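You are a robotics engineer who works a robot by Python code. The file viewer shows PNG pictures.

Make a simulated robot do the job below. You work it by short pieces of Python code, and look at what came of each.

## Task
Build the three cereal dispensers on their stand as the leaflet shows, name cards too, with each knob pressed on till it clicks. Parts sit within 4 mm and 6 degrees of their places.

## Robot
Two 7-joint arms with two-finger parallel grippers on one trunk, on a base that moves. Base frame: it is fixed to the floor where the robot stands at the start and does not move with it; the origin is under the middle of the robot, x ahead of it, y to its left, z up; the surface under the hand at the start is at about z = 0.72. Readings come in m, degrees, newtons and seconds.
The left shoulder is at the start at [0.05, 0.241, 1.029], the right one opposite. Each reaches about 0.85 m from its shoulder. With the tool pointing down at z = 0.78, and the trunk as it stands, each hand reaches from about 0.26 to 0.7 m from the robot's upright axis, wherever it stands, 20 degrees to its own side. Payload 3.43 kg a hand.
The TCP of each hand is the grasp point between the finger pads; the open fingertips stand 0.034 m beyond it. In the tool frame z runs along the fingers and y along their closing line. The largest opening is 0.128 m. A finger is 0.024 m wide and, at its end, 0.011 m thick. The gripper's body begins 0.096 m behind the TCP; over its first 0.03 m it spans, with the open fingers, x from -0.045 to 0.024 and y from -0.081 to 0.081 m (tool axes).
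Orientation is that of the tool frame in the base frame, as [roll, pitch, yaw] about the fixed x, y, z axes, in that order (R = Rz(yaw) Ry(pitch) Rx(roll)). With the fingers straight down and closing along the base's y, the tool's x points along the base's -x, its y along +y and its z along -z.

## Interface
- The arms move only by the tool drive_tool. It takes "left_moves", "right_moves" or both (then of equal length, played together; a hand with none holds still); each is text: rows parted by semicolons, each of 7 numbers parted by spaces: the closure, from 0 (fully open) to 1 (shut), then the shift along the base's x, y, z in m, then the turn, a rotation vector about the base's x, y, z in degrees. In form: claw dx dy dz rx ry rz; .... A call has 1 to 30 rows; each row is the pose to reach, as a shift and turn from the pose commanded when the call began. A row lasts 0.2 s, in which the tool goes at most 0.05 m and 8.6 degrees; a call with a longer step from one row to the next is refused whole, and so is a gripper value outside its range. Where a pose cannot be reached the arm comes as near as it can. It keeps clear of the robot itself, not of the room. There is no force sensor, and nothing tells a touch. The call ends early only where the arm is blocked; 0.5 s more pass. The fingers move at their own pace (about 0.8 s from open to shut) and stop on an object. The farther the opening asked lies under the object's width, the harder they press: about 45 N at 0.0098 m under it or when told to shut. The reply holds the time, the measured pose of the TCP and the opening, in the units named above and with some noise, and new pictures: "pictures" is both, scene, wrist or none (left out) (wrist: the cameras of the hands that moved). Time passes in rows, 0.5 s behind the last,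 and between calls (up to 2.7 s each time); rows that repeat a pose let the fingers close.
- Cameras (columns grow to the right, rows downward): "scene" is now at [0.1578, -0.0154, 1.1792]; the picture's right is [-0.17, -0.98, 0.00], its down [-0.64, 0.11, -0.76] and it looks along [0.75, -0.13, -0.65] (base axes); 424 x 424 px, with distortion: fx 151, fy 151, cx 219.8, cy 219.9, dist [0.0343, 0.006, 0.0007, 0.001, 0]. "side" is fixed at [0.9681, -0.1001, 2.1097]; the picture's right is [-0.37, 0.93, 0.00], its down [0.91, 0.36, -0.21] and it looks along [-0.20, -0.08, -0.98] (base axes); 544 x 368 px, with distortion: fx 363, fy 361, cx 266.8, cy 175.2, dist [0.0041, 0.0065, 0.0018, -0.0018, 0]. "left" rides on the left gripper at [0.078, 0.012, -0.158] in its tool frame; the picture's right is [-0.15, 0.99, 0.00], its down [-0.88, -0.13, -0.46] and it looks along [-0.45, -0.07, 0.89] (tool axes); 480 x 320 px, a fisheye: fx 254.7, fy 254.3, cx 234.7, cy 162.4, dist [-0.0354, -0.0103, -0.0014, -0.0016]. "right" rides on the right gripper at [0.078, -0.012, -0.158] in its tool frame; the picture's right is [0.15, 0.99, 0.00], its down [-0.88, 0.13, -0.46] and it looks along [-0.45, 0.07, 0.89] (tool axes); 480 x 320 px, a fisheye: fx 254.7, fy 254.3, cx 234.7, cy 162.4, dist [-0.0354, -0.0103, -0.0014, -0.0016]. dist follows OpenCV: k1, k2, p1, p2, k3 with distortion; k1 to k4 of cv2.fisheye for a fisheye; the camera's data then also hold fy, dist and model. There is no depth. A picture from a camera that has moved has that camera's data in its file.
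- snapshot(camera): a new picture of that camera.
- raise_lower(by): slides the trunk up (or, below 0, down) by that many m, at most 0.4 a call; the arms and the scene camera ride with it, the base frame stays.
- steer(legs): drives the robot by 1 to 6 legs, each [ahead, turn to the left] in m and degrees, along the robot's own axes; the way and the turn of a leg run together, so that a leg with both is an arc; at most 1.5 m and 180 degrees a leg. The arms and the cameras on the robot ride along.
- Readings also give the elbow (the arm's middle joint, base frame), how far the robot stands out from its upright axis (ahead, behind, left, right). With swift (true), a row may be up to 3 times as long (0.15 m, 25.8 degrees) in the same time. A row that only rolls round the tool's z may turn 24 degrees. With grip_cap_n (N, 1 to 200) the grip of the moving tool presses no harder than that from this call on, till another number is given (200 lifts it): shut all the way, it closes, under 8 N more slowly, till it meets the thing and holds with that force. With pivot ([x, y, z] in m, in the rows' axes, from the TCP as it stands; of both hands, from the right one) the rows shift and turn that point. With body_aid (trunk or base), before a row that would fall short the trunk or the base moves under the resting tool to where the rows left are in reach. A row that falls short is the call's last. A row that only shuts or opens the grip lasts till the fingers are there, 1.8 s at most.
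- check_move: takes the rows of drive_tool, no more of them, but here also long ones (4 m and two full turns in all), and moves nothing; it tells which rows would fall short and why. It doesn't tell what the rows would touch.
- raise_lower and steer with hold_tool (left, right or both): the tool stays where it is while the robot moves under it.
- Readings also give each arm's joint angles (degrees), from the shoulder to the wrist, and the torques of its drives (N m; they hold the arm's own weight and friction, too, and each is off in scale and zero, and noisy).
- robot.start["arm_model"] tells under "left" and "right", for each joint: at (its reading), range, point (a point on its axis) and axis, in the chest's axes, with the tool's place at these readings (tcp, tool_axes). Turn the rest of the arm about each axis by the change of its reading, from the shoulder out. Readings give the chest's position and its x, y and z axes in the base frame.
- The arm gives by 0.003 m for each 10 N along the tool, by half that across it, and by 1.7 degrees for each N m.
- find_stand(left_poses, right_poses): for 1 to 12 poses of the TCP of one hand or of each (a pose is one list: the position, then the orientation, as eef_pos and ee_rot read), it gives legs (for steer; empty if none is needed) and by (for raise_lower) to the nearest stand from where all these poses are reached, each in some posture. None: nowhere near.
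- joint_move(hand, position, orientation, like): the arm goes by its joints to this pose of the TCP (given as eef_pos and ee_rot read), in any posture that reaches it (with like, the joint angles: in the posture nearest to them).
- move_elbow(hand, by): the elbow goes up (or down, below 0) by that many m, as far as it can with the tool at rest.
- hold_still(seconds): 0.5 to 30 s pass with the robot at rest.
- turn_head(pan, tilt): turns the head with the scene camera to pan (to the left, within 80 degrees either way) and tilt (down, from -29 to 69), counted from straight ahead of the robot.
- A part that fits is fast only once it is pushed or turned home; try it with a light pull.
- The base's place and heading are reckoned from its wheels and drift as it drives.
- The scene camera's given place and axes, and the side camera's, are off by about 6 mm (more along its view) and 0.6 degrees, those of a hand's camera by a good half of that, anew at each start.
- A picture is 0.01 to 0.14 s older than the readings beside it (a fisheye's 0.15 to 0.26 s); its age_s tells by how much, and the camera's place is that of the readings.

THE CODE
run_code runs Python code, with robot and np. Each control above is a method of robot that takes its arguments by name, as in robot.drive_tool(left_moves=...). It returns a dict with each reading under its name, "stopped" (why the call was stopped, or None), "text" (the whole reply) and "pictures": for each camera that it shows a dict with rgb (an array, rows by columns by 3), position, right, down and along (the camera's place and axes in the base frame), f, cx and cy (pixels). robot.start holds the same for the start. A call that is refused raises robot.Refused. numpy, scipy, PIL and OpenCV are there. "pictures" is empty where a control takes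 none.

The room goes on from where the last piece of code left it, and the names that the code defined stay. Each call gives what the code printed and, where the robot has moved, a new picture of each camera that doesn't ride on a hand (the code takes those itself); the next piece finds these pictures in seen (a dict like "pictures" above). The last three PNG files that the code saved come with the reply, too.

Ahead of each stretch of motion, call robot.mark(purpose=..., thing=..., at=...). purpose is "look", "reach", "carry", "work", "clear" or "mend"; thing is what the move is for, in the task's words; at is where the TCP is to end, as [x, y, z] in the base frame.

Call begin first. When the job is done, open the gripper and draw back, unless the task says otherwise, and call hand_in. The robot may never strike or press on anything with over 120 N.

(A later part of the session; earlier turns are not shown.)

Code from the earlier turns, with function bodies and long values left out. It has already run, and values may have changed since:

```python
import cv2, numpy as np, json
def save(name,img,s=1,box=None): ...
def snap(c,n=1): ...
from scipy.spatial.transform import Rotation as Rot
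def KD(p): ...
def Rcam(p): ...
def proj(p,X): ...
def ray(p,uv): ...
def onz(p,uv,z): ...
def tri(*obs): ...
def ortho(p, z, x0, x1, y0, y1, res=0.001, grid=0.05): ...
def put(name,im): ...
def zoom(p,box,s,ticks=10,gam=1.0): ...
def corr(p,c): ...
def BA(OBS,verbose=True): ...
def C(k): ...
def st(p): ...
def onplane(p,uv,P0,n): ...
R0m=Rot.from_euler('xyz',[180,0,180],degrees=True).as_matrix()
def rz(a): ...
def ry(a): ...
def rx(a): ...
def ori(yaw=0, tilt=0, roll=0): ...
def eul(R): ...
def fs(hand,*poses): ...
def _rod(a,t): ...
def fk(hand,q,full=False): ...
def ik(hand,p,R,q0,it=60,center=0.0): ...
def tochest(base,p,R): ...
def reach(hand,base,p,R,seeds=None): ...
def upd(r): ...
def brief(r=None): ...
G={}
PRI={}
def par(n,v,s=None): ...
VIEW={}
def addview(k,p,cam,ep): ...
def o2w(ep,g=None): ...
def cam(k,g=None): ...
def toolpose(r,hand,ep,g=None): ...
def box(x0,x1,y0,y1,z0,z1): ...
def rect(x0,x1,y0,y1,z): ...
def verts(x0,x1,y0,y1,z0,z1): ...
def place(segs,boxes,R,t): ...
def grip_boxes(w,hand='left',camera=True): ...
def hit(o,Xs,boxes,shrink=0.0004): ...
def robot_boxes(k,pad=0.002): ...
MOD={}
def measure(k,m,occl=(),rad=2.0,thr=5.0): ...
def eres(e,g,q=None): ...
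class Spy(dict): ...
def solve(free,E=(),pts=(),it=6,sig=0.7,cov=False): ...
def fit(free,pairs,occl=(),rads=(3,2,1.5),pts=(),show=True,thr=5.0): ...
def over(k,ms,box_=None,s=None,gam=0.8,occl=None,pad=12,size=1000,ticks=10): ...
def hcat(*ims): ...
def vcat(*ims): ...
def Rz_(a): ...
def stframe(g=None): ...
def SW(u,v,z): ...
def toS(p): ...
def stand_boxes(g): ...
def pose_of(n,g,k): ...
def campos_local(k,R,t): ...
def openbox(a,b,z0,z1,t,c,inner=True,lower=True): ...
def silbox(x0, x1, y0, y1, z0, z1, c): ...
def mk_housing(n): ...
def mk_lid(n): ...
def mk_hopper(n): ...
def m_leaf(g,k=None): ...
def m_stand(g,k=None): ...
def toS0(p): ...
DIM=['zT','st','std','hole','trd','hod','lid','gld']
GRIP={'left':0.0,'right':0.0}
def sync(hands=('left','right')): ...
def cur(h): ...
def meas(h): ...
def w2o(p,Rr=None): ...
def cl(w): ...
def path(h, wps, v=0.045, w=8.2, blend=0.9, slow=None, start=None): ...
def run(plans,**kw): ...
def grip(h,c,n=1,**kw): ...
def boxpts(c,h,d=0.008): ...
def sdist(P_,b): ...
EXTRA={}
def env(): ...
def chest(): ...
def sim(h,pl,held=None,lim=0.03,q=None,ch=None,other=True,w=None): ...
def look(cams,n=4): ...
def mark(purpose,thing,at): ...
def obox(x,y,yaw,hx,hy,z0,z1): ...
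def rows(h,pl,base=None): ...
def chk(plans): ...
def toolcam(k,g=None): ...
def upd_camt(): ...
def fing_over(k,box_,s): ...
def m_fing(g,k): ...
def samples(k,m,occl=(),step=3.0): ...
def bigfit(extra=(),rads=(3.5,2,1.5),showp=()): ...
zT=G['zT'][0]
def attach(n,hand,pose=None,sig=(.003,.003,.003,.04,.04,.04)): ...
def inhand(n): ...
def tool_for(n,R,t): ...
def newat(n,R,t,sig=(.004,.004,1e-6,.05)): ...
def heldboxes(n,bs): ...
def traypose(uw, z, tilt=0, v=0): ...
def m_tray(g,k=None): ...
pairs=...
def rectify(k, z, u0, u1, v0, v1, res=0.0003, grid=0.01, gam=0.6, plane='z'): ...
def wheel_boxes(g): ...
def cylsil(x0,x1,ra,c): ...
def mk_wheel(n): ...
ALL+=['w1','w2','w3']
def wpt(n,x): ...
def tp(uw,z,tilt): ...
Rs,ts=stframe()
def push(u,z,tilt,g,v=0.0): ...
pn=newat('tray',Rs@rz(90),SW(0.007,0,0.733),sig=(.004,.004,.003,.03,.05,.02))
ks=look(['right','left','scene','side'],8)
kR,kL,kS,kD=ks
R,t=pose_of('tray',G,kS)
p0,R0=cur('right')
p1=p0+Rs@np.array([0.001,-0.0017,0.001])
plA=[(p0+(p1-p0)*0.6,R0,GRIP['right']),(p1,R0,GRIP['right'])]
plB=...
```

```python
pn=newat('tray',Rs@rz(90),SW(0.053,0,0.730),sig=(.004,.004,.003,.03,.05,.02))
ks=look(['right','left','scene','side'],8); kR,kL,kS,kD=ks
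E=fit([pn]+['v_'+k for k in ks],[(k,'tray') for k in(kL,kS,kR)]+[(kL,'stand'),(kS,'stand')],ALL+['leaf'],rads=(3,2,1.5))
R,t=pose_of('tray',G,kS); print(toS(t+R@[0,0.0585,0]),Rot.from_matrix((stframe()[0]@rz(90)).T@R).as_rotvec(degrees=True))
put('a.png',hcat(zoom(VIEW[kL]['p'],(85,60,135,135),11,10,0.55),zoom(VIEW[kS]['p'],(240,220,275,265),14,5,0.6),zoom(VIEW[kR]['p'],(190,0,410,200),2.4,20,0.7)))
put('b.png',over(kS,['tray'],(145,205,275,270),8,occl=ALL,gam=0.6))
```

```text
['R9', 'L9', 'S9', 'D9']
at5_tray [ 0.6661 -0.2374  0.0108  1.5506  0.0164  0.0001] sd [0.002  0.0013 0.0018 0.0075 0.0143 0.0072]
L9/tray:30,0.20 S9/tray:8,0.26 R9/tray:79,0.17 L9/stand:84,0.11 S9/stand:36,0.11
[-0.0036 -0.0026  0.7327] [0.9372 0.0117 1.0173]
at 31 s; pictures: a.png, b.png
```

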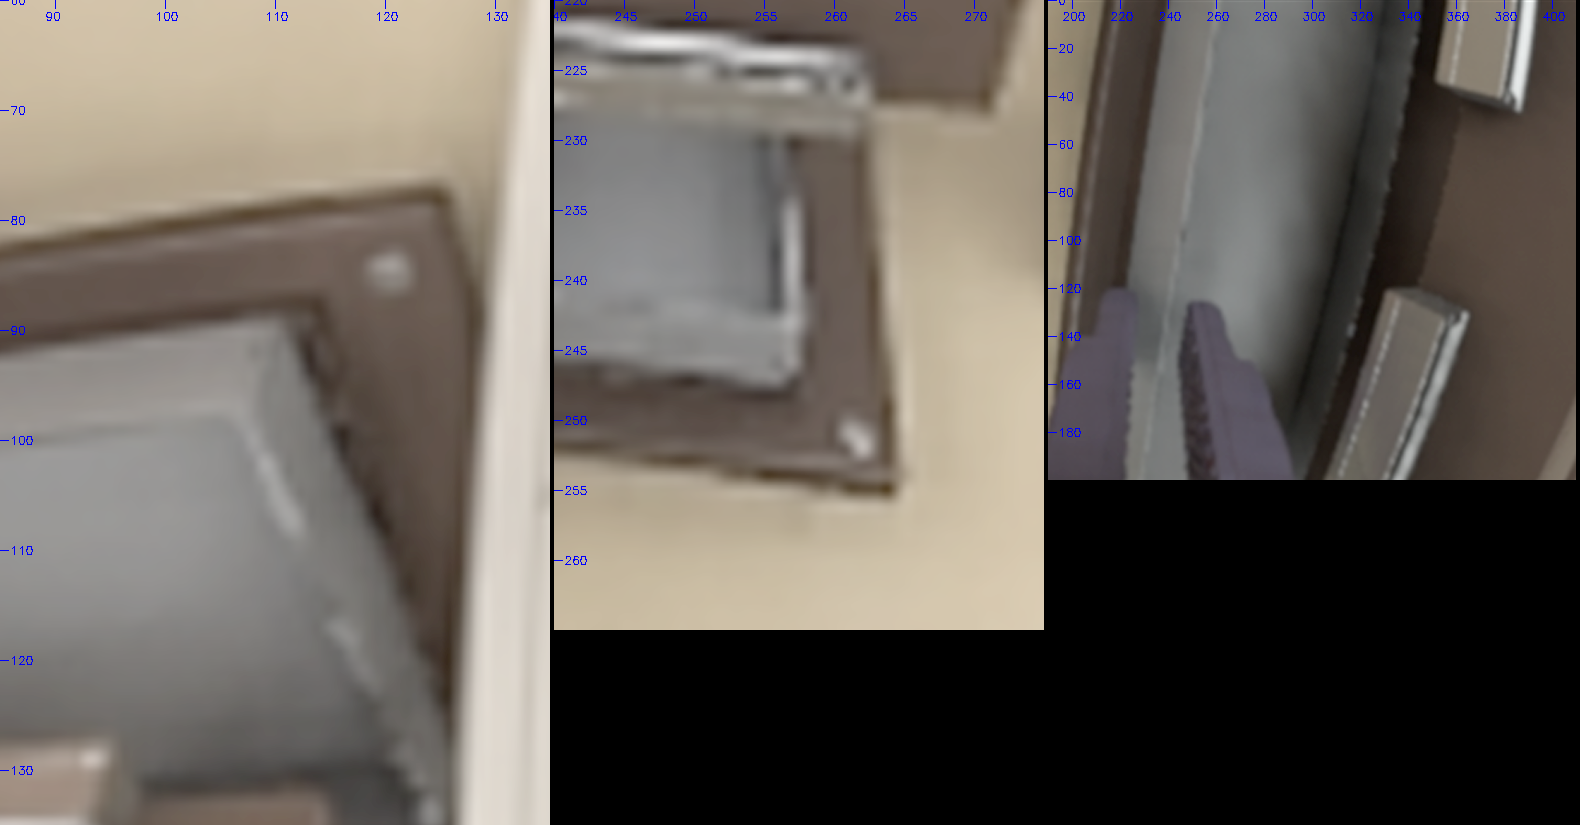

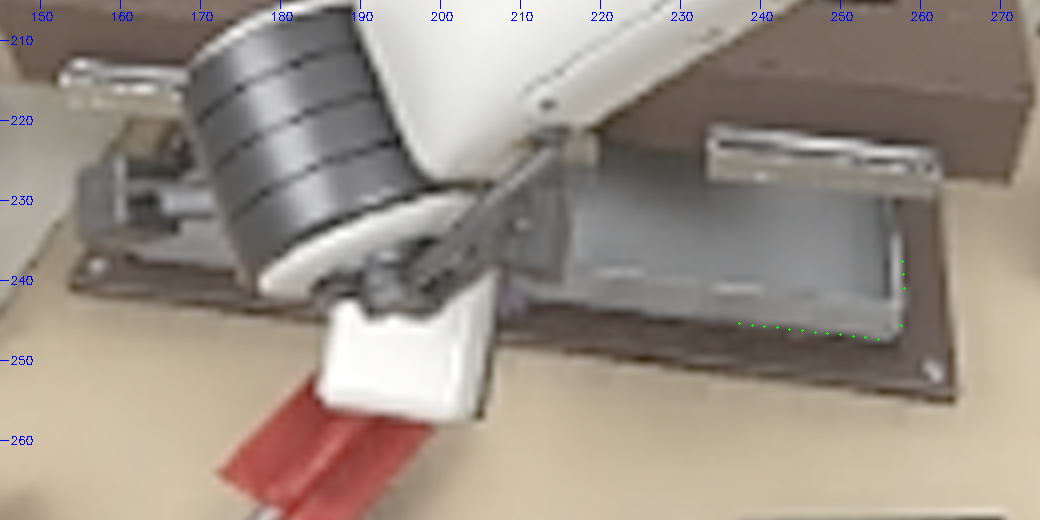

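```python
def m_tray2(g,k=None):
    a,b,h=g['trd']; R,t=pose_of('tray',g,k); c=campos_local(k,R,t)
    s=[(p,q) if not(p[2]==0 and q[2]==0) else (p,p) for p,q in silbox(-a,a,-b,b,0,h,c)]
    return place(s,openbox(a,b,0,h,0.003,c)[1][:3],R,t)
Uw=stframe()[0][:,0]
for uw in(-0.007,-0.005,-0.003):
    print(uw,'R9',toS(onplane(cam(kR),[(235.5,0),(228,70),(223,118),(257.5,0),(250,70),(244,118)],SW(uw,0,0),Uw))[:,1:].tolist().__repr__()[:0],toS(onplane(cam(kR),[(235.5,0),(223,118),(257.5,0),(244,118)],SW(uw,0,0),Uw))[:,1:].round(4).tolist(),
      'L9',toS(onplane(cam(kL),[(111,89),(106.8,97.6)],SW(uw,0,0),Uw))[:,1:].round(4).tolist(),'S9',toS(onplane(cam(kS),[(257,247.4),(257.7,242.7)],SW(uw,0,0),Uw))[:,1:].round(4).tolist())
put('a.png',hcat(rectify('L2',0.734,-0.035,0.035,0.13,0.215,0.00018),rectify(kL,0.734,-0.035,0.035,0.13,0.215,0.00018),rectify(kR,0.734,-0.035,0.035,0.0,0.10,0.00018)))
put('b.png',hcat(over(kL,['tray'],(0,70,135,140),7,occl=ALL,gam=0.6),zoom(VIEW[kD]['p'],(210,125,310,195),6,10,0.7)))
```

```text
-0.007 R9  [[0.1082, 0.7289], [0.01, 0.7373], [0.1073, 0.7555], [0.019, 0.7631]] L9 [[0.1783, 0.734], [0.1767, 0.7578]] S9 [[-0.1803, 0.7416], [-0.1786, 0.7668]]
-0.005 R9  [[0.1088, 0.726], [0.0089, 0.7345], [0.1079, 0.7531], [0.0181, 0.7608]] L9 [[0.177, 0.7315], [0.1754, 0.7554]] S9 [[-0.1807, 0.7392], [-0.179, 0.7646]]
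-0.003 R9  [[0.1094, 0.7231], [0.0078, 0.7317], [0.1084, 0.7506], [0.0172, 0.7585]] L9 [[0.1756, 0.729], [0.174, 0.7531]] S9 [[-0.1812, 0.7368], [-0.1794, 0.7623]]
at 31 s; pictures: a.png, b.png
```

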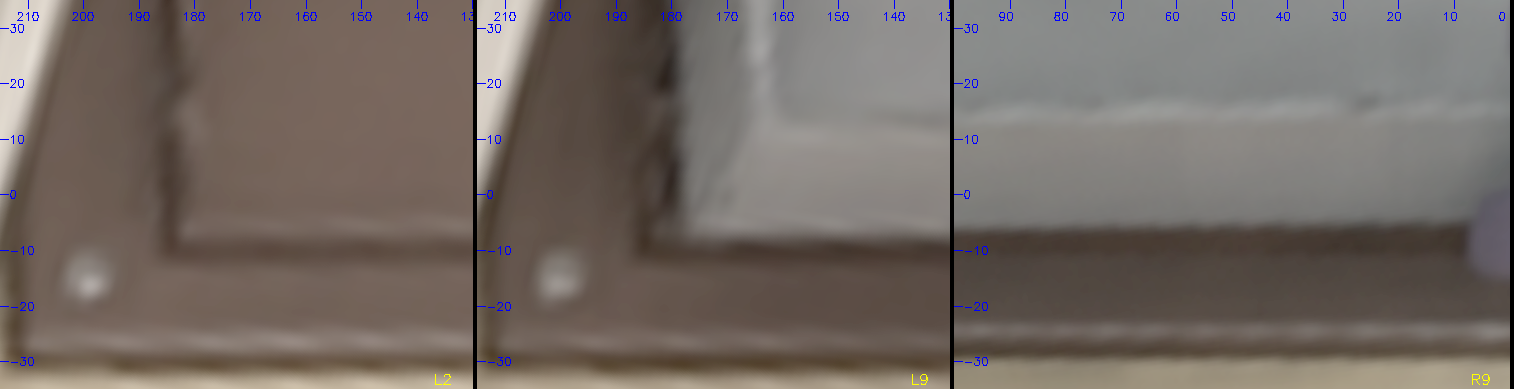

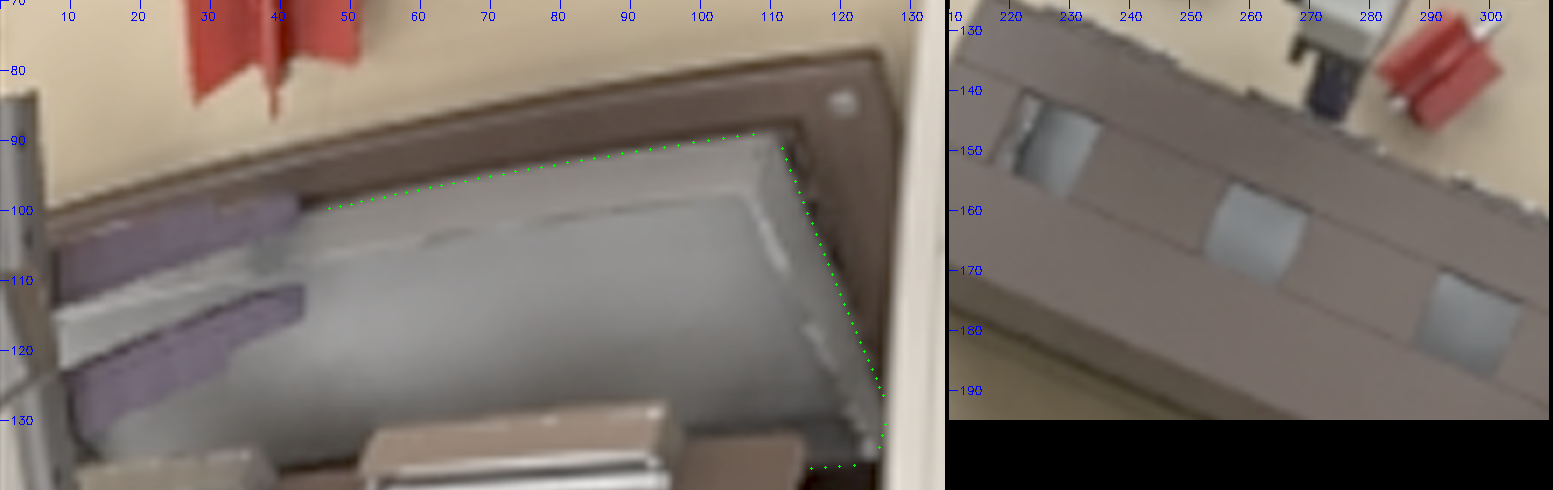

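```python
pl=path('right',[(*push(-0.0025,0.7445,36,0.016,-0.001),0.003)],blend=0.5)
run({'right':pl})
ks=look(['right','left','scene'],8); kR,kL,kS=ks
put('a.png',vcat(hcat(rectify('L2',0.734,-0.035,0.035,0.13,0.215,0.00018),rectify(kL,0.734,-0.035,0.035,0.13,0.215,0.00018),rectify(kR,0.734,-0.035,0.035,0.0,0.10,0.00018)),
  hcat(rectify('S1',0.734,-0.035,0.035,-0.215,-0.13,0.00018),rectify('S9',0.734,-0.035,0.035,-0.215,-0.13,0.00018),rectify(kS,0.734,-0.035,0.035,-0.215,-0.13,0.00018))))
```

```text
right rows 3 at [ 0.5946 -0.2337  0.7769] err mm [-0.6  0.5  0.2] deg [ 0.   0.3 -0.1] w 0.0158 q [114, 2, -127, 99, -106, 66, 30] el [0.47, -0.47, 1.14] t 31.6
["right joints allow a turn about the tool's z of: [180.0, -200.0]"]
['R10', 'L10', 'S10']
at 32 s; pictures: scene, side, a.png
```

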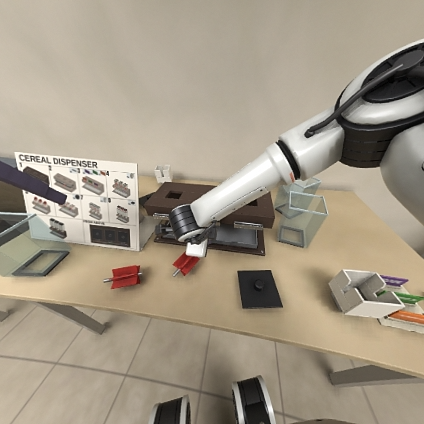

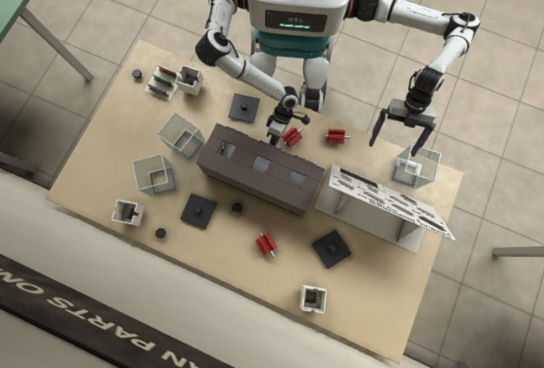

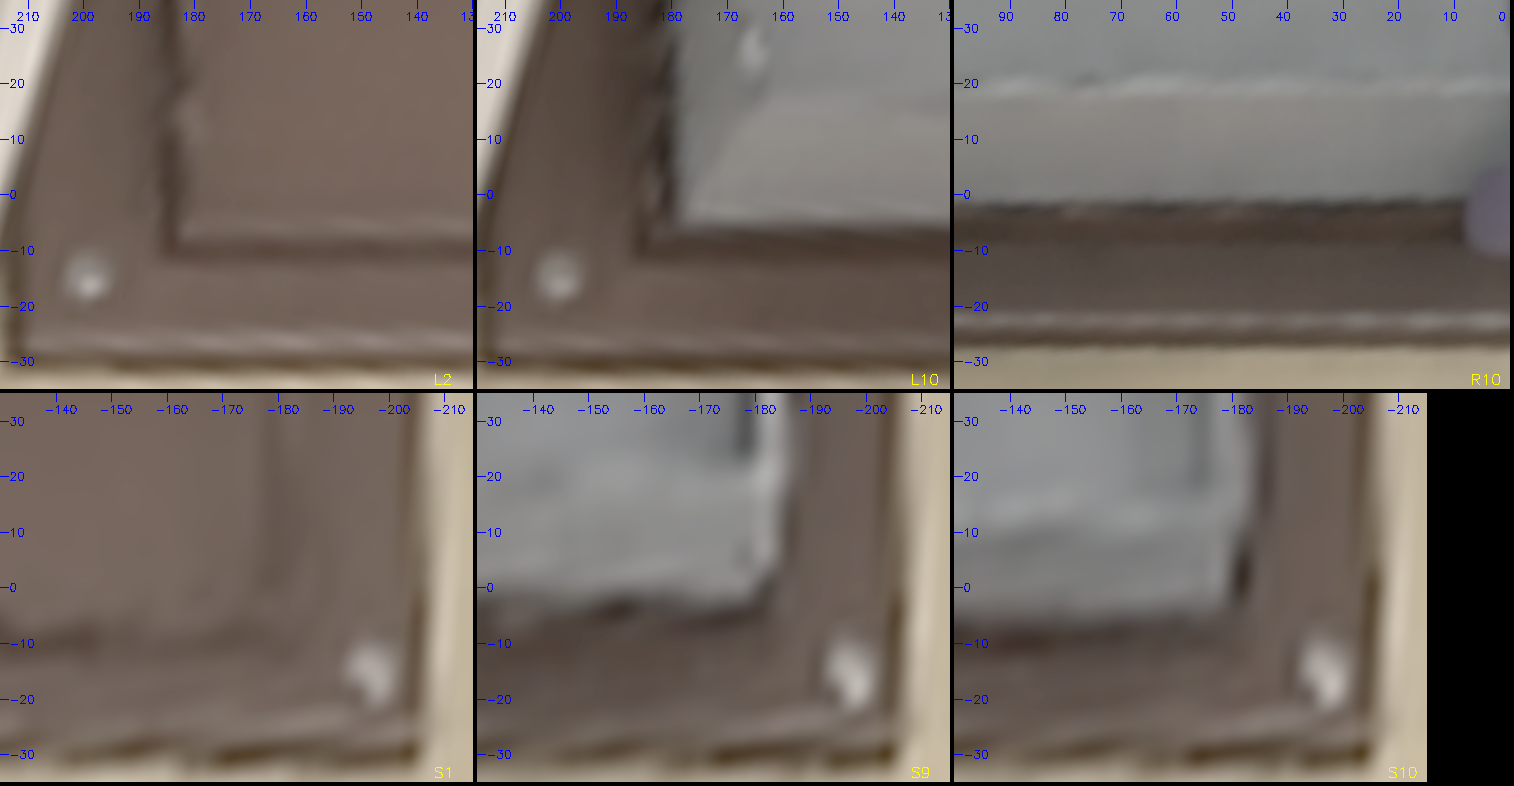

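```python
ks=look(['right','left','scene'],10); kR,kL,kS=ks
fit(['v_'+k for k in ks]+['v_R9'],[(k,'stand') for k in ks+['R9']],ALL+['leaf'],rads=(3,1.5))
put('a.png',vcat(hcat(rectify('L9',0.734,-0.035,0.035,0.13,0.215,0.00018),rectify(kL,0.734,-0.035,0.035,0.13,0.215,0.00018),rectify(kR,0.734,-0.035,0.035,0.0,0.10,0.00018)),
  hcat(zoom(VIEW['L9']['p'],(60,70,135,140),7,10,0.55),zoom(VIEW[kL]['p'],(60,70,135,140),7,10,0.55),zoom(VIEW[kR]['p'],(190,0,290,100),4.9,10,0.55))))
```

```text
['R11', 'L11', 'S11']
R11/stand:113,0.21 L11/stand:83,0.11 S11/stand:36,0.10 R9/stand:108,0.15
at 32 s; pictures: a.png
```

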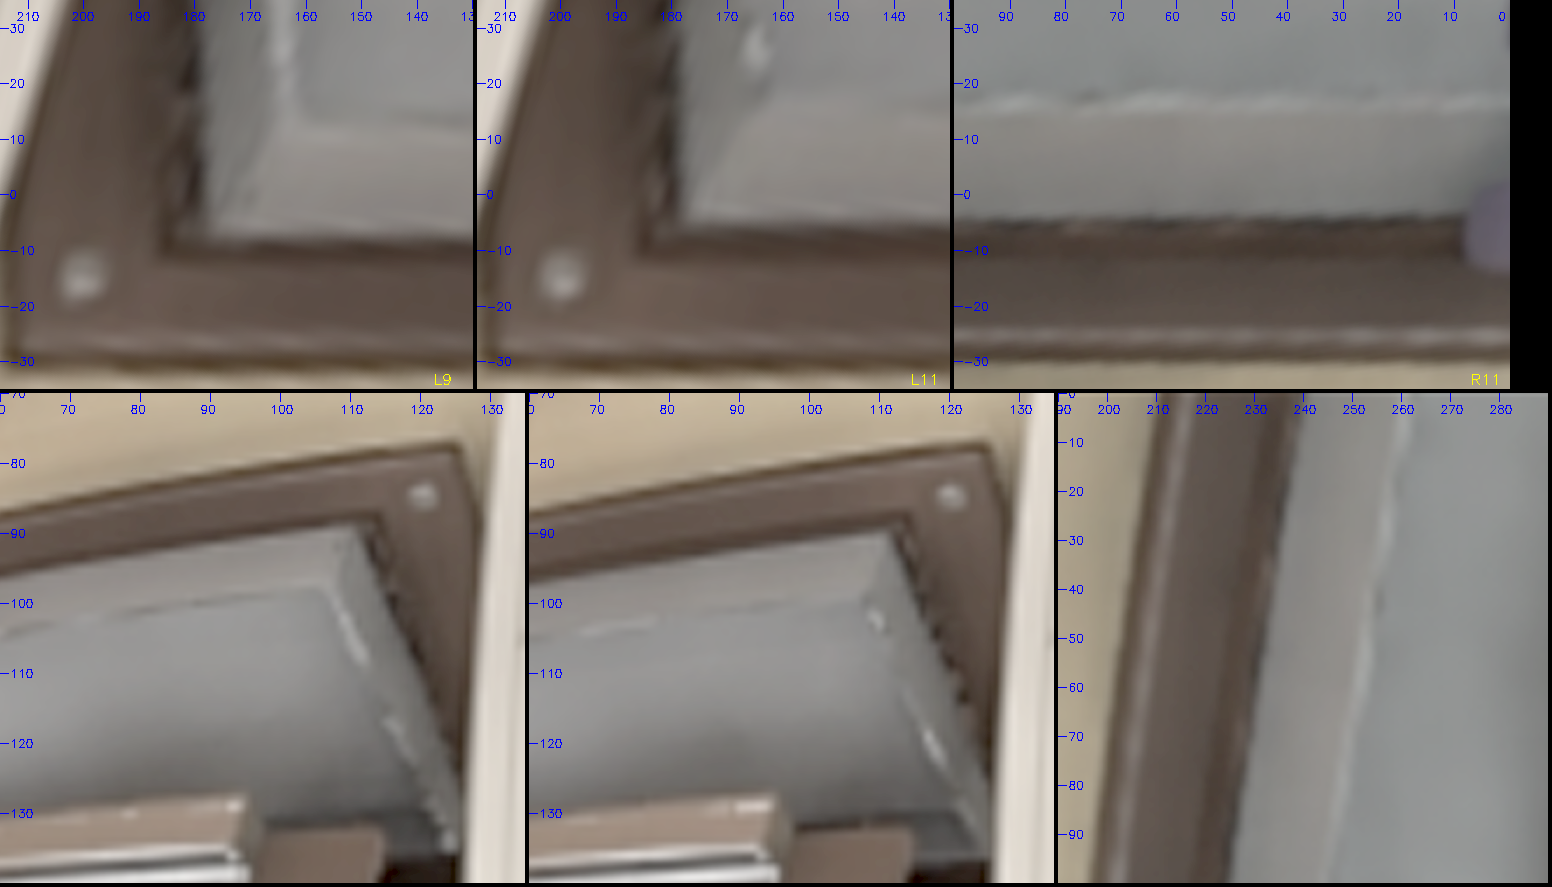

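```python
def vline(k,uvs,uw): return toS(onplane(cam(k),uvs,SW(uw,0,0),Uw))[...,1:].round(4).tolist()
print(toS(cam(kR)['position']),toS(cam(kL)['position']),toS(cam(kS)['position']))
def prof(k,v,z0=0.734):
    us=np.arange(-0.036,0.03,0.0005); P_=np.array([[SW(u,vv,z0) for vv in np.linspace(v-0.015,v+0.015,31)] for u in us]); uv=proj(cam(k),P_.reshape(-1,3)).reshape(P_.shape[:2]+(2,)).astype(np.float32)
    return us,cv2.remap(VIEW[k]['img'],uv[...,0],uv[...,1],cv2.INTER_CUBIC).mean((1,2))
import matplotlib; matplotlib.use('Agg'); import matplotlib.pyplot as plt
fig,ax=plt.subplots(3,1,figsize=(10,8))
for a,lst in zip(ax,[[('L2',0.15),('L9',0.15),(kL,0.15),(kL,0.07),('L2',0.07)],[('R9',0.03),(kR,0.03),(kR,0.09),('R9',0.09)],[('S1',-0.15),('S9',-0.15),(kS,-0.15)]]):
    for k,v in lst: u,y=prof(k,v); a.plot(u*1000,y,label='%s %.2f'%(k,v))
    a.legend(); a.grid(); a.set_xticks(range(-36,31,2))
plt.tight_layout(); plt.savefig('a.png',dpi=100)
```

```text
[-0.1217  0.0741  0.8987] [-0.2893  0.3692  1.089 ] [-0.3657 -0.0994  1.1698]
Traceback (most recent call last):
  File "code38", line 7, in <module>
    import matplotlib; matplotlib.use('Agg'); import matplotlib.pyplot as plt
    ^^^^^^^^^^^^^^^^^
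ModuleNotFoundError: No module named 'matplotlib'
at 32 s; pictures: none, as the robot has not moved
```

```python
def plot(curves,W=1300,H=260):
    im=np.full((H,W,3),255,np.uint8); cols=[(255,0,0),(0,150,0),(0,0,255),(200,0,200),(0,170,170)]
    x0,x1=curves[0][1][0],curves[0][1][-1]; lo=min(c[2].min() for c in curves); hi=max(c[2].max() for c in curves)
    for t in np.arange(np.ceil(x0/2)*2,x1,2):
        c=int((t-x0)/(x1-x0)*W); cv2.line(im,(c,0),(c,H),(220,220,220),1); cv2.putText(im,'%d'%t,(c-8,H-3),0,0.38,(0,0,0),1)
    for i,(n,x,y) in enumerate(curves):
        cv2.polylines(im,[np.stack([(x-x0)/(x1-x0)*W,H-15-(y-lo)/(hi-lo)*(H-25)],1).astype(np.int32)],False,cols[i],1,cv2.LINE_AA); cv2.putText(im,n,(300+i*110,14),0,0.45,cols[i],1)
    return im
ims=[]
for lst in [[('L2',0.15),('L9',0.15),(kL,0.15),(kL,0.07),('L2',0.07)],[('R9',0.03),(kR,0.03),(kR,0.09),('R9',0.09)],[('S1',-0.15),('S9',-0.15),(kS,-0.15)]]:
    ims.append(plot([('%s %.2f'%(k,v),prof(k,v)[0]*1000,prof(k,v)[1]) for k,v in lst]))
put('a.png',vcat(*ims))
```

```text
at 32 s; pictures: a.png
```

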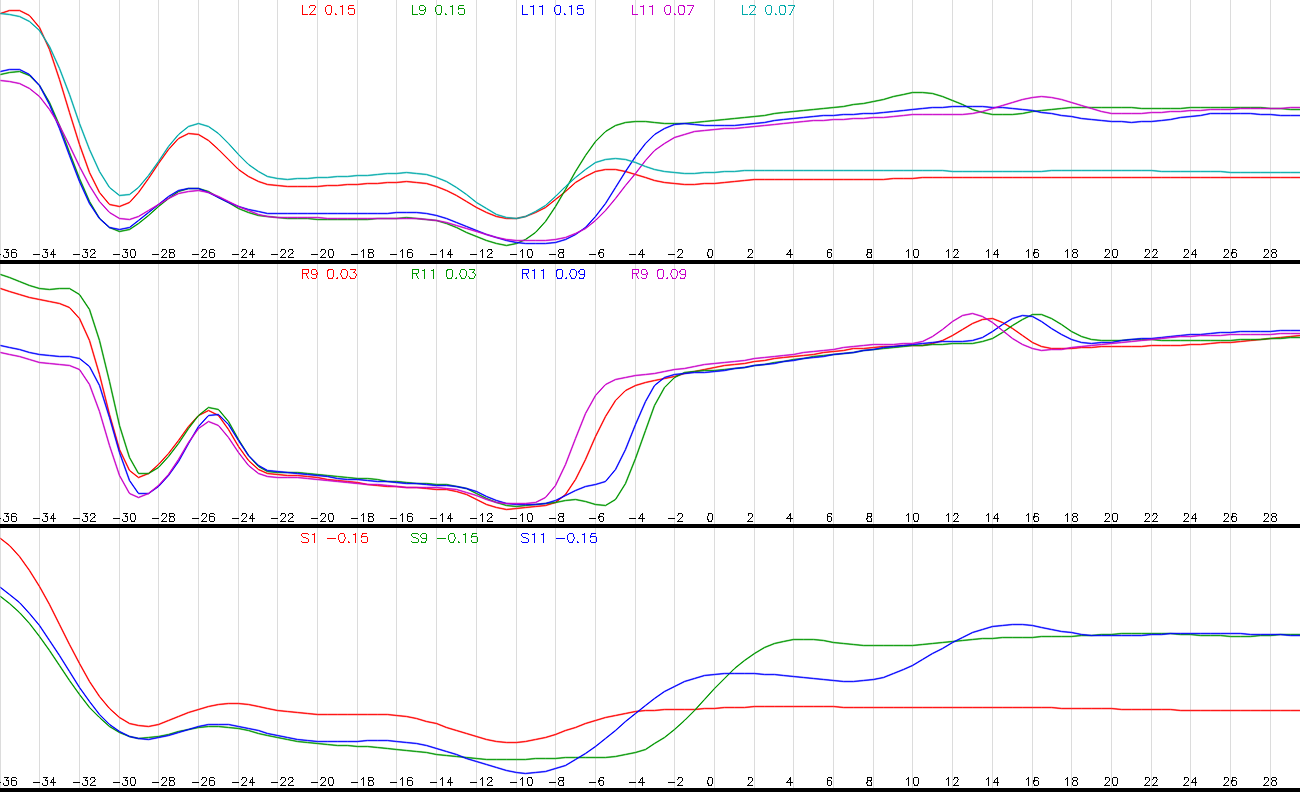

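```python
def settle(t=0.5): upd(robot.hold_still(seconds=t))
settle()
ks=look(['right','left','scene'],8); kR,kL,kS=ks
fit(['v_'+k for k in ks],[(k,'stand') for k in ks],ALL+['leaf'],rads=(3,1.5))
print([(G['v_'+k]*1000).round(1) for k in ks+['R11','R9']],meas('right')[0]-cur('right')[0],toolcam(kR)[0]-cur('right')[0])
ims=[]
for lst in [[('L2',0.15),('L11',0.15),(kL,0.15),(kL,0.07)],[('R11',0.03),(kR,0.03),(kR,0.09)],[('S11',-0.15),(kS,-0.15)]]:
    ims.append(plot([('%s %.2f'%(k,v),prof(k,v)[0]*1000,prof(k,v)[1]) for k,v in lst],H=150))
put('a.png',vcat(*ims,hcat(zoom(VIEW[kL]['p'],(60,70,135,140),6,10,0.55),zoom(VIEW[kR]['p'],(190,0,290,100),4.2,10,0.55),zoom(VIEW[kS]['p'],(240,225,275,260),12,5,0.6))))
```

```text
['R12', 'L12', 'S12']
R12/stand:113,0.13 L12/stand:83,0.12 S12/stand:36,0.10
[array([-0.9, -0.2,  0.4,  0.2,  0.7,  0.5]), array([-0.1,  0. , -0.1,  0. ,  0.6,  0.4]), array([ 0.1,  0. , -0. ,  0. , -0.5, -0.1]), array([-2. ,  0.1, -0.5,  0.4,  1.9,  0.6]), array([-1.3,  0. , -0.3,  0.3,  1.1,  0.3])] [-0.0005  0.0005  0.0001] [-0.0012 -0.0005  0.0004]
at 32 s; pictures: scene, side, a.png
```

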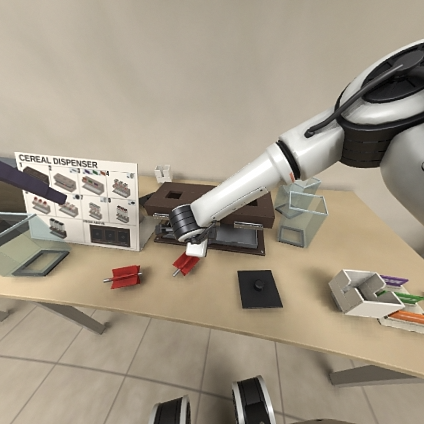

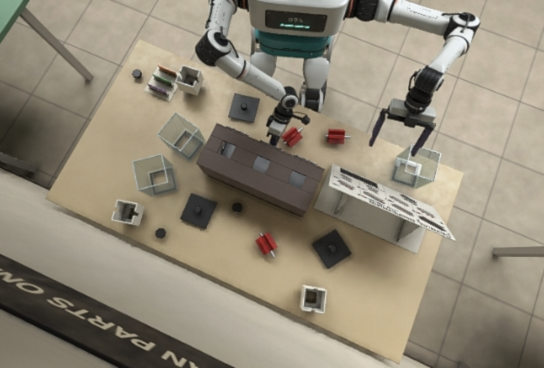

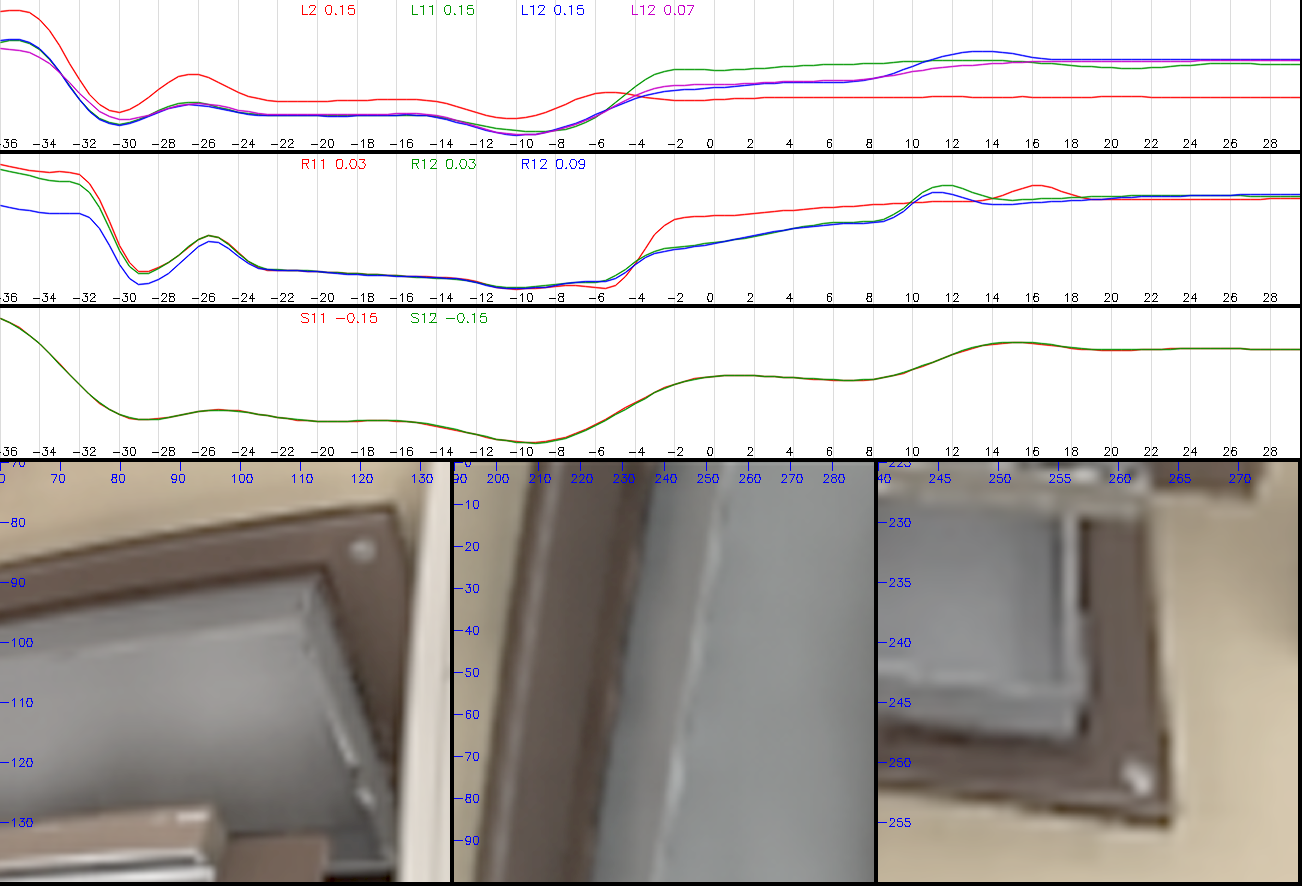

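```python
par('hld',[0.0155,0.0455,0.835,0.852,0.1345],[.003,.002,.003,.003,.001])
def m_hold(g,k=None):
    hu,hl,z0,z1,pt=g['hld']; c=toS0(VIEW[k]['p']['position']) if k else np.array([-1,0,2.]); s=[]
    for v in(-1,0,1):
        S_=silbox(-hu,0,v*pt-hl,v*pt+hl,z0,z1,c)
        s+=S_
    return place(s,[],*stframe(g))
MOD['hold']=m_hold
def stand_boxes(g):
    zt,W,D,zf,ub,zb=g['std']; zT=g['zT'][0]; hu,hl,z0,z1,pt=g['hld']
    return [box(0,D,-W,W,zt-0.012,zt),box(0,0.008,-W,W,zf,zt),box(ub,D,-W,W,zT,zb),box(D-0.015,D,-W,W,zT,zt)]+[box(-hu,0,c-hl,c+hl,z0,z1) for c in(-pt,0,pt)]
DIM.append('hld')
pairs+=[(k,'hold') for k in('R0','R1','L0','L1','L2','S1','S2','R5','R8','R12','R6')]+[(k,'stand') for k in('R8','R12','R6','L12')]+[(k,'fing') for k in('R12',)]+[(k,'w2') for k in('R8','R6','L1','L0','R0')]+[(k,'w1') for k in('L1','L0','R0','L2')]
pairs=[p for p in pairs if p!=('R4','fing')]
PRI['whd'][0][3]=0.004; PRI['whd'][1][3]=1e-6
E=bigfit(ALL[1:]+['in2_tray','at1_tray','whd'],rads=(3,1.5),showp=['fin','whd'])
print({k:(G['v_'+k]*1000).round(1).tolist() for k in ('R2','R4','R5','R6','R8','R12','L2','L12')})
zt=G['hld'][3]
put('a.png',vcat(*[hcat(rectify(k,zt,-0.03,0.012,v-0.055,v+0.055,0.00014,0.005,0.8)) for k,v in(('R5',0),('R8',0),('L2',0.1345))]))
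put('b.png',hcat(over('R8',['hold'],(325,0,410,240),4,occl=['stand']),over('R5',['hold'],(370,0,440,240),4,occl=['stand']),over('R12',['hold'],(290,0,400,240),4,occl=['stand'])))
```

```text
c_scene [0.0094 0.0016 0.0111 0.0101 0.002  0.0071]
c_side [-0.0018 -0.0048  0.0003  0.0023 -0.0002  0.0046]
c_left [ 0.0029 -0.0006  0.0004 -0.0003 -0.0054  0.0056]
c_right [-0.002   0.002  -0.0002  0.0087 -0.0063  0.0051]
e1 [ 0.0003  0.0024 -0.001 ]
zT [0.7212]
st [ 0.6107 -0.2332 -0.0373]
std [ 0.8816  0.2088  0.1637  0.838  -0.0222  0.7302]
hole [0.0766 0.0253 0.1345]
trd [0.1788 0.0584 0.0219]
hod [0.0382 0.0373 0.0304 0.105  0.025 ]
lid [0.0535 0.0085 0.0126 0.012  0.035 ]
gld [0.0521 0.0132 0.168 ]
trw [0.0033]
hld [0.0127 0.0449 0.8361 0.8505 0.1353]
fin [0.0009 0.0124 0.0111 0.0338]
whd [0.0297 0.0316 0.0009 0.004  0.0599 0.041 ]
bad: D0/hB:20,0.41 D0/hC:21,0.31 D0/lA:28,0.35 D0/gF:40,0.49 D1/hB:20,0.42 D1/hC:21,0.33 D1/gF:40,0.56 R1/gL:26,0.40 R5/fing:32,0.41 R5/stand:28,0.31 R0/hold:73,0.32 R1/hold:41,0.51 R6/w2:174,0.31 R0/w2:48,0.30
{'R2': [-0.2, -0.1, 0.4, -0.4, 1.5, 0.0], 'R4': [0.6, 0.2, -0.4, 0.1, -2.3, -0.8], 'R5': [0.6, -0.5, 0.1, -1.8, -1.1, 0.9], 'R6': [0.6, 1.3, -1.8, 1.8, -0.5, 0.0], 'R8': [-0.6, -1.1, 2.1, -1.0, 2.3, -0.0], 'R12': [-0.8, -0.1, 0.0, 0.5, -0.4, 0.0], 'L2': [-0.3, 0.3, 0.3, 0.1, 1.2, 0.3], 'L12': [-0.0, 0.1, -0.1, 0.2, 0.6, 0.4]}
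at 32 s; pictures: a.png, b.png
```

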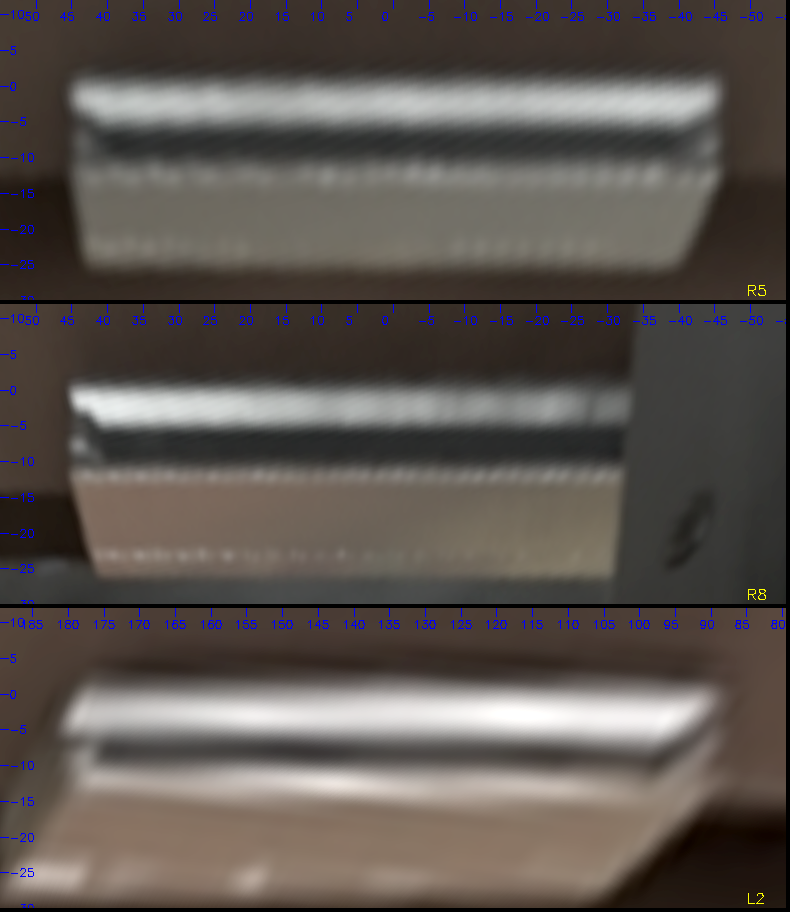

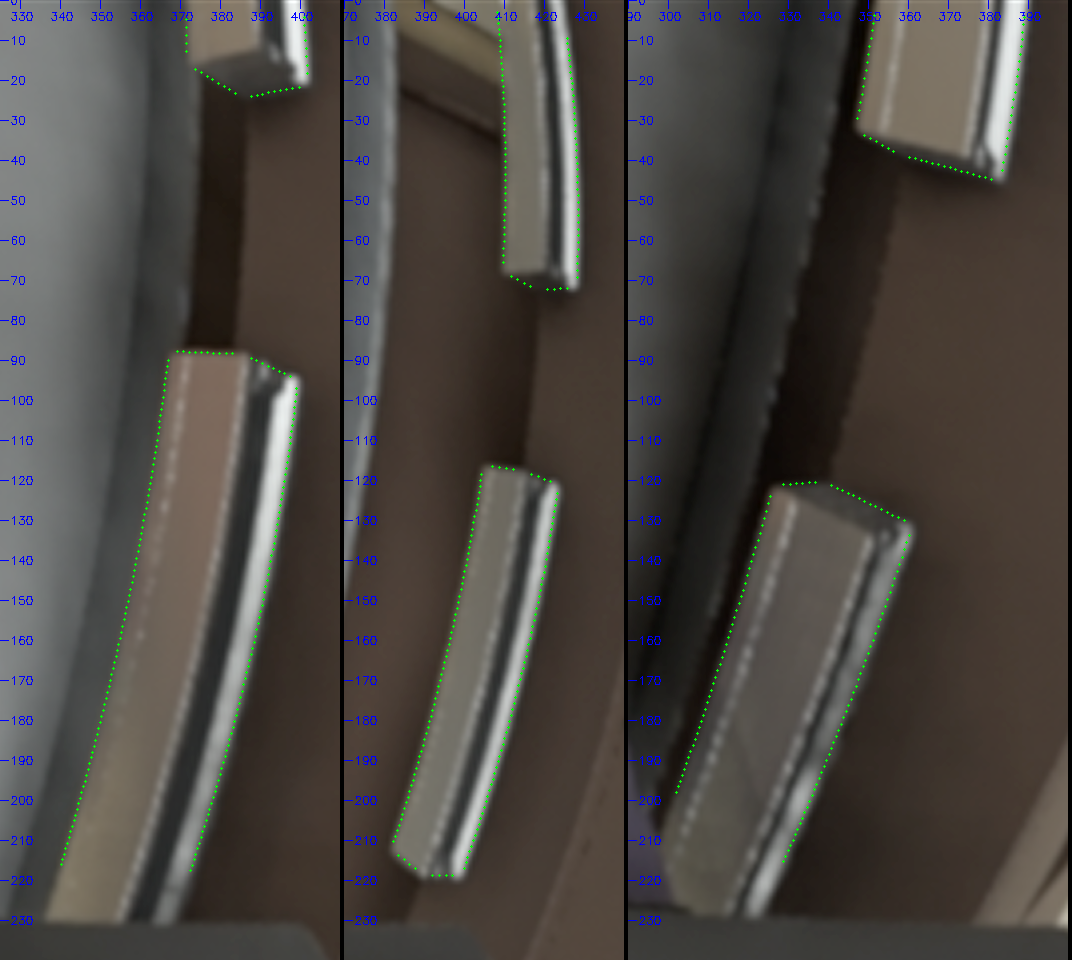

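```python
par('cad',[0.0015,0.041,0.042,0.004],[.0005,.002,.004,.002])
def mk_card(n):
    def f(g,k=None):
        t_,a,h,z0=g['cad']; R,t=pose_of(n,g,k); c=campos_local(k,R,t)
        free=bool(k and (n in VIEW[k].get('held',{})))
        # origin: middle of the top edge
        s=silbox(-t_,t_,-a,a,-h if free else -h+0.014,0,c)
        if not free: s=[(p,q) if not(p[2]<0 and q[2]<0) else (p,p) for p,q in s]
        return place(s,[box(-t_,t_,-a,a,-h,0)],R,t)
    MOD[n]=f
for n,x,y in(('cO',0.4275,-0.754),('cG',0.4725,-0.756),('cP',0.5175,-0.758)):
    par(n,[x,y,0.046,np.radians(-2.2)],[.01,.01,.003,.03]); mk_card(n); EXTRA.pop(n)
ALL+=['cO','cG','cP']
fit(['cad','cO','cG','cP'],[(k,n) for k in('R0','R1','D0','S1','S0','S2') for n in('cO','cG','cP')],ALL,rads=(3,2,1.5))
put('a.png',hcat(over('R1',['cO','cG','cP'],(75,0,150,60),7,occl=ALL),over('S2',['cO','cG','cP'],(365,262,424,335),7,occl=ALL),over('D0',['cO','cG','cP'],(140,58,185,105),10,occl=ALL)))
```

```text
cad [0.0002 0.0403 0.042  0.004 ] sd [0.0004 0.0014 0.004  0.002 ]
cO [ 0.4294 -0.7542  0.0385 -0.0437] sd [0.0007 0.0021 0.0014 0.0185]
cG [ 0.4709 -0.7515  0.0443 -0.0426] sd [0.0006 0.0042 0.0013 0.0173]
cP [ 0.518  -0.7522  0.0422 -0.022 ] sd [0.0007 0.002  0.0013 0.0159]
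R0/cO:5,1.08 R0/cG:3,0.47 R0/cP:4,0.12 R1/cO:1,0.15 R1/cG:10,0.22 R1/cP:10,0.36 D0/cO:7,0.46 D0/cG:7,1.69 D0/cP:7,0.97 S1/cO:10,0.09 S1/cG:8,0.15 S1/cP:10,0.11 S0/cO:6,0.13 S2/cO:10,0.07 S2/cG:8,0.16 S2/cP:8,0.12
at 32 s; pictures: a.png
```

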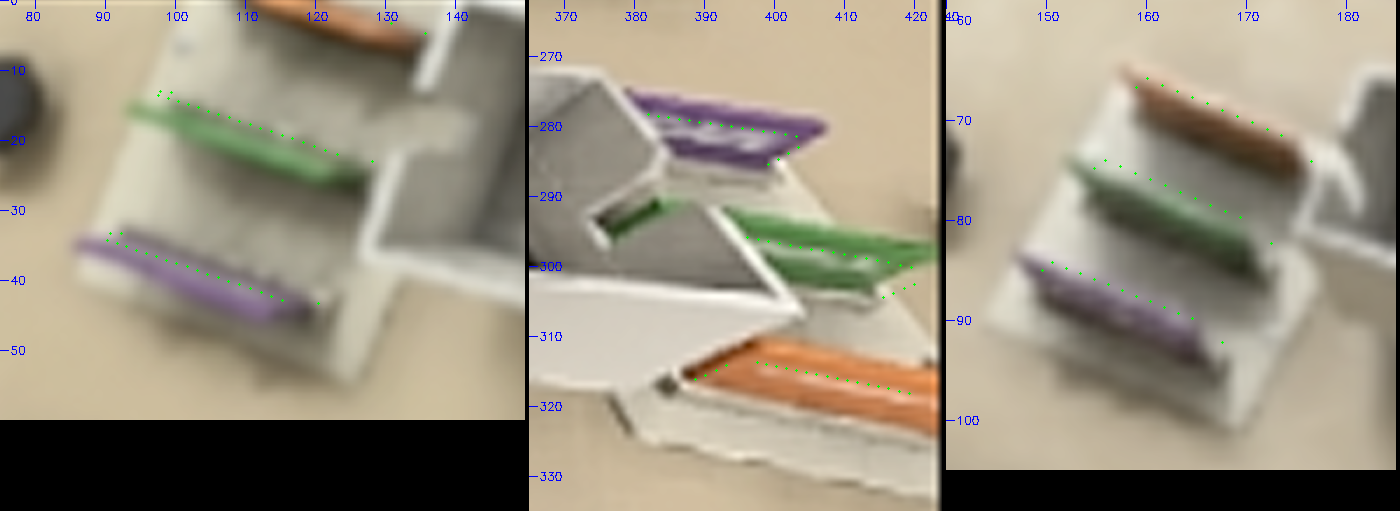

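```python
def T(**kw): return tri(*[(cam(k),uv) for k,uv in kw.items()])
print('P right',T(S2=(407.6,279.6),R1=(85.5,34.6),D0=(146.7,83.5),R0=(22.8,124.5)))
print('G right',T(S2=(424.5,297),R1=(93,15.7),D0=(152,73.8),R0=(21.5,109.8)))
print('O right',T(D0=(157.3,64.8),R0=(20.7,93.5)))
print('O left',T(S2=(397.5,310.3),S0=(402,234.6)))
for z in(0.775,0.78): print(z,onz(cam('R1'),[(113.5,45.3),(121.5,25.3)],z),onz(cam('S2'),(397.5,310.3),z))
print('low corners',T(S2=(399.5,285.5),R1=(93,33.5)),onplane(cam('S2'),[(386.5,315.7),(384.5,317),(376.5,318),(379.7,324.5)],[0.425,-0.71,0],Uw))
```

```text
P right (array([ 0.5207, -0.7975,  0.7667]), [0.0014, 0.0004, 0.0006, 0.0015])
G right (array([ 0.4761, -0.7939,  0.7699]), [0.0017, 0.0009, 0.0007, 0.0015])
O right (array([ 0.4305, -0.7943,  0.7658]), [0.0, 0.0])
O left (array([ 0.4327, -0.7092,  0.774 ]), [0.0005, 0.0005])
0.775 [[ 0.5229 -0.7147  0.775 ]
 [ 0.4792 -0.7133  0.775 ]] [ 0.4317 -0.7082  0.775 ]
0.78 [[ 0.522  -0.7124  0.78  ]
 [ 0.4787 -0.711   0.78  ]] [ 0.4293 -0.7033  0.78  ]
low corners (array([ 0.5174, -0.7932,  0.7418]), [0.0005, 0.0005]) [[ 0.4255 -0.6969  0.7527]
 [ 0.4255 -0.6981  0.7441]
 [ 0.4258 -0.69    0.7305]
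 [ 0.4248 -0.7153  0.698 ]]
at 32 s; pictures: none, as the robot has not moved
```

```python
par('cad',[0.0015,0.0415,0.041,0.004],[.0004,.002,.003,.002])
for n,x,y in(('cO',0.4315,-0.753),('cG',0.4765,-0.7545),('cP',0.5215,-0.756)): par(n,[x,y,0.049,np.radians(-2.2),0,0],[.005,.005,.003,.03,1e-6,.03])
EXTRA['rack']=[obox(0.474,-0.755,-2.2,.065,.059,zT,zT+.006)]+[obox(x,-0.754,-2.2,.0065,.045,zT,zT+.021) for x in(0.4315,0.4765,0.5215)]
newat('tray',Rs@rz(90),SW(0.0555,0,0.7305)); Rs,ts=stframe(); syaw=np.degrees(G['st'][2])
def cardgrasp(n,dz=0.0):
    R,t=pose_of(n,G,None); yaw=np.degrees(np.arctan2(R[1,0],R[0,0])); Rt=ori(yaw,0)
    return t+rz(yaw)@np.array([-0.008,0,-0.020+0.034+dz]),Rt
pg,Rg=cardgrasp('cO'); p0,R0=cur('right'); wC=cl(0.095)
pl=path('right',[(p0-0.045*R0[:,2],R0,None,0.03),((0.50,-0.33,0.90),Rs@ry(-20)@rz(-65)@R0m,0.6),((0.44,-0.60,0.925),ori(-15,3),wC),(pg+[0,0,0.10],Rg,wC),(pg+[0,0,0.05],Rg,wC,0.03)])
sim('right',pl+[(pg+[0,0,0.02],Rg,wC),(pg,Rg,wC)])
if chk({'right':pl+[(pg,Rg,wC)]}):
    mark('clear','drip tray',pl[3][0]); mark('reach','orange name card',pg)
    run({'right':pl+[pl[-1]]})
    ks=look(['right'],6); kR=ks[0]
    put('a.png',over(kR,['cO','cG','cP','hA'],(120,40,440,240),5,occl=ALL))
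```

```text
right n 22 ikerr 0.0000@16 margin 0 j6@14 qend [90, 119, -92, 128, -91, 89, -152] el [0.14, -0.86, 1.03] | finger-cO 6@20, finger-rack 10@21, finger-hA 10@20, finger-stand 12@1, finger-tray 15@0, finger-table 22@0, body-stand 26@0
check: every row is in reach
right rows 21 at [ 0.4229 -0.7536  0.8335] err mm [-0.6 -0.9 -0.7] deg [ 0.1 -0.3 -0.1] w 0.0948 q [95, 119, -84, 128, -86, 99, -152] el [0.15, -0.87, 1.02] t 36.9
["right joints allow a turn about the tool's z of: [320.0, -20.0]"]
['R13']
at 37 s; pictures: scene, side, a.png
```

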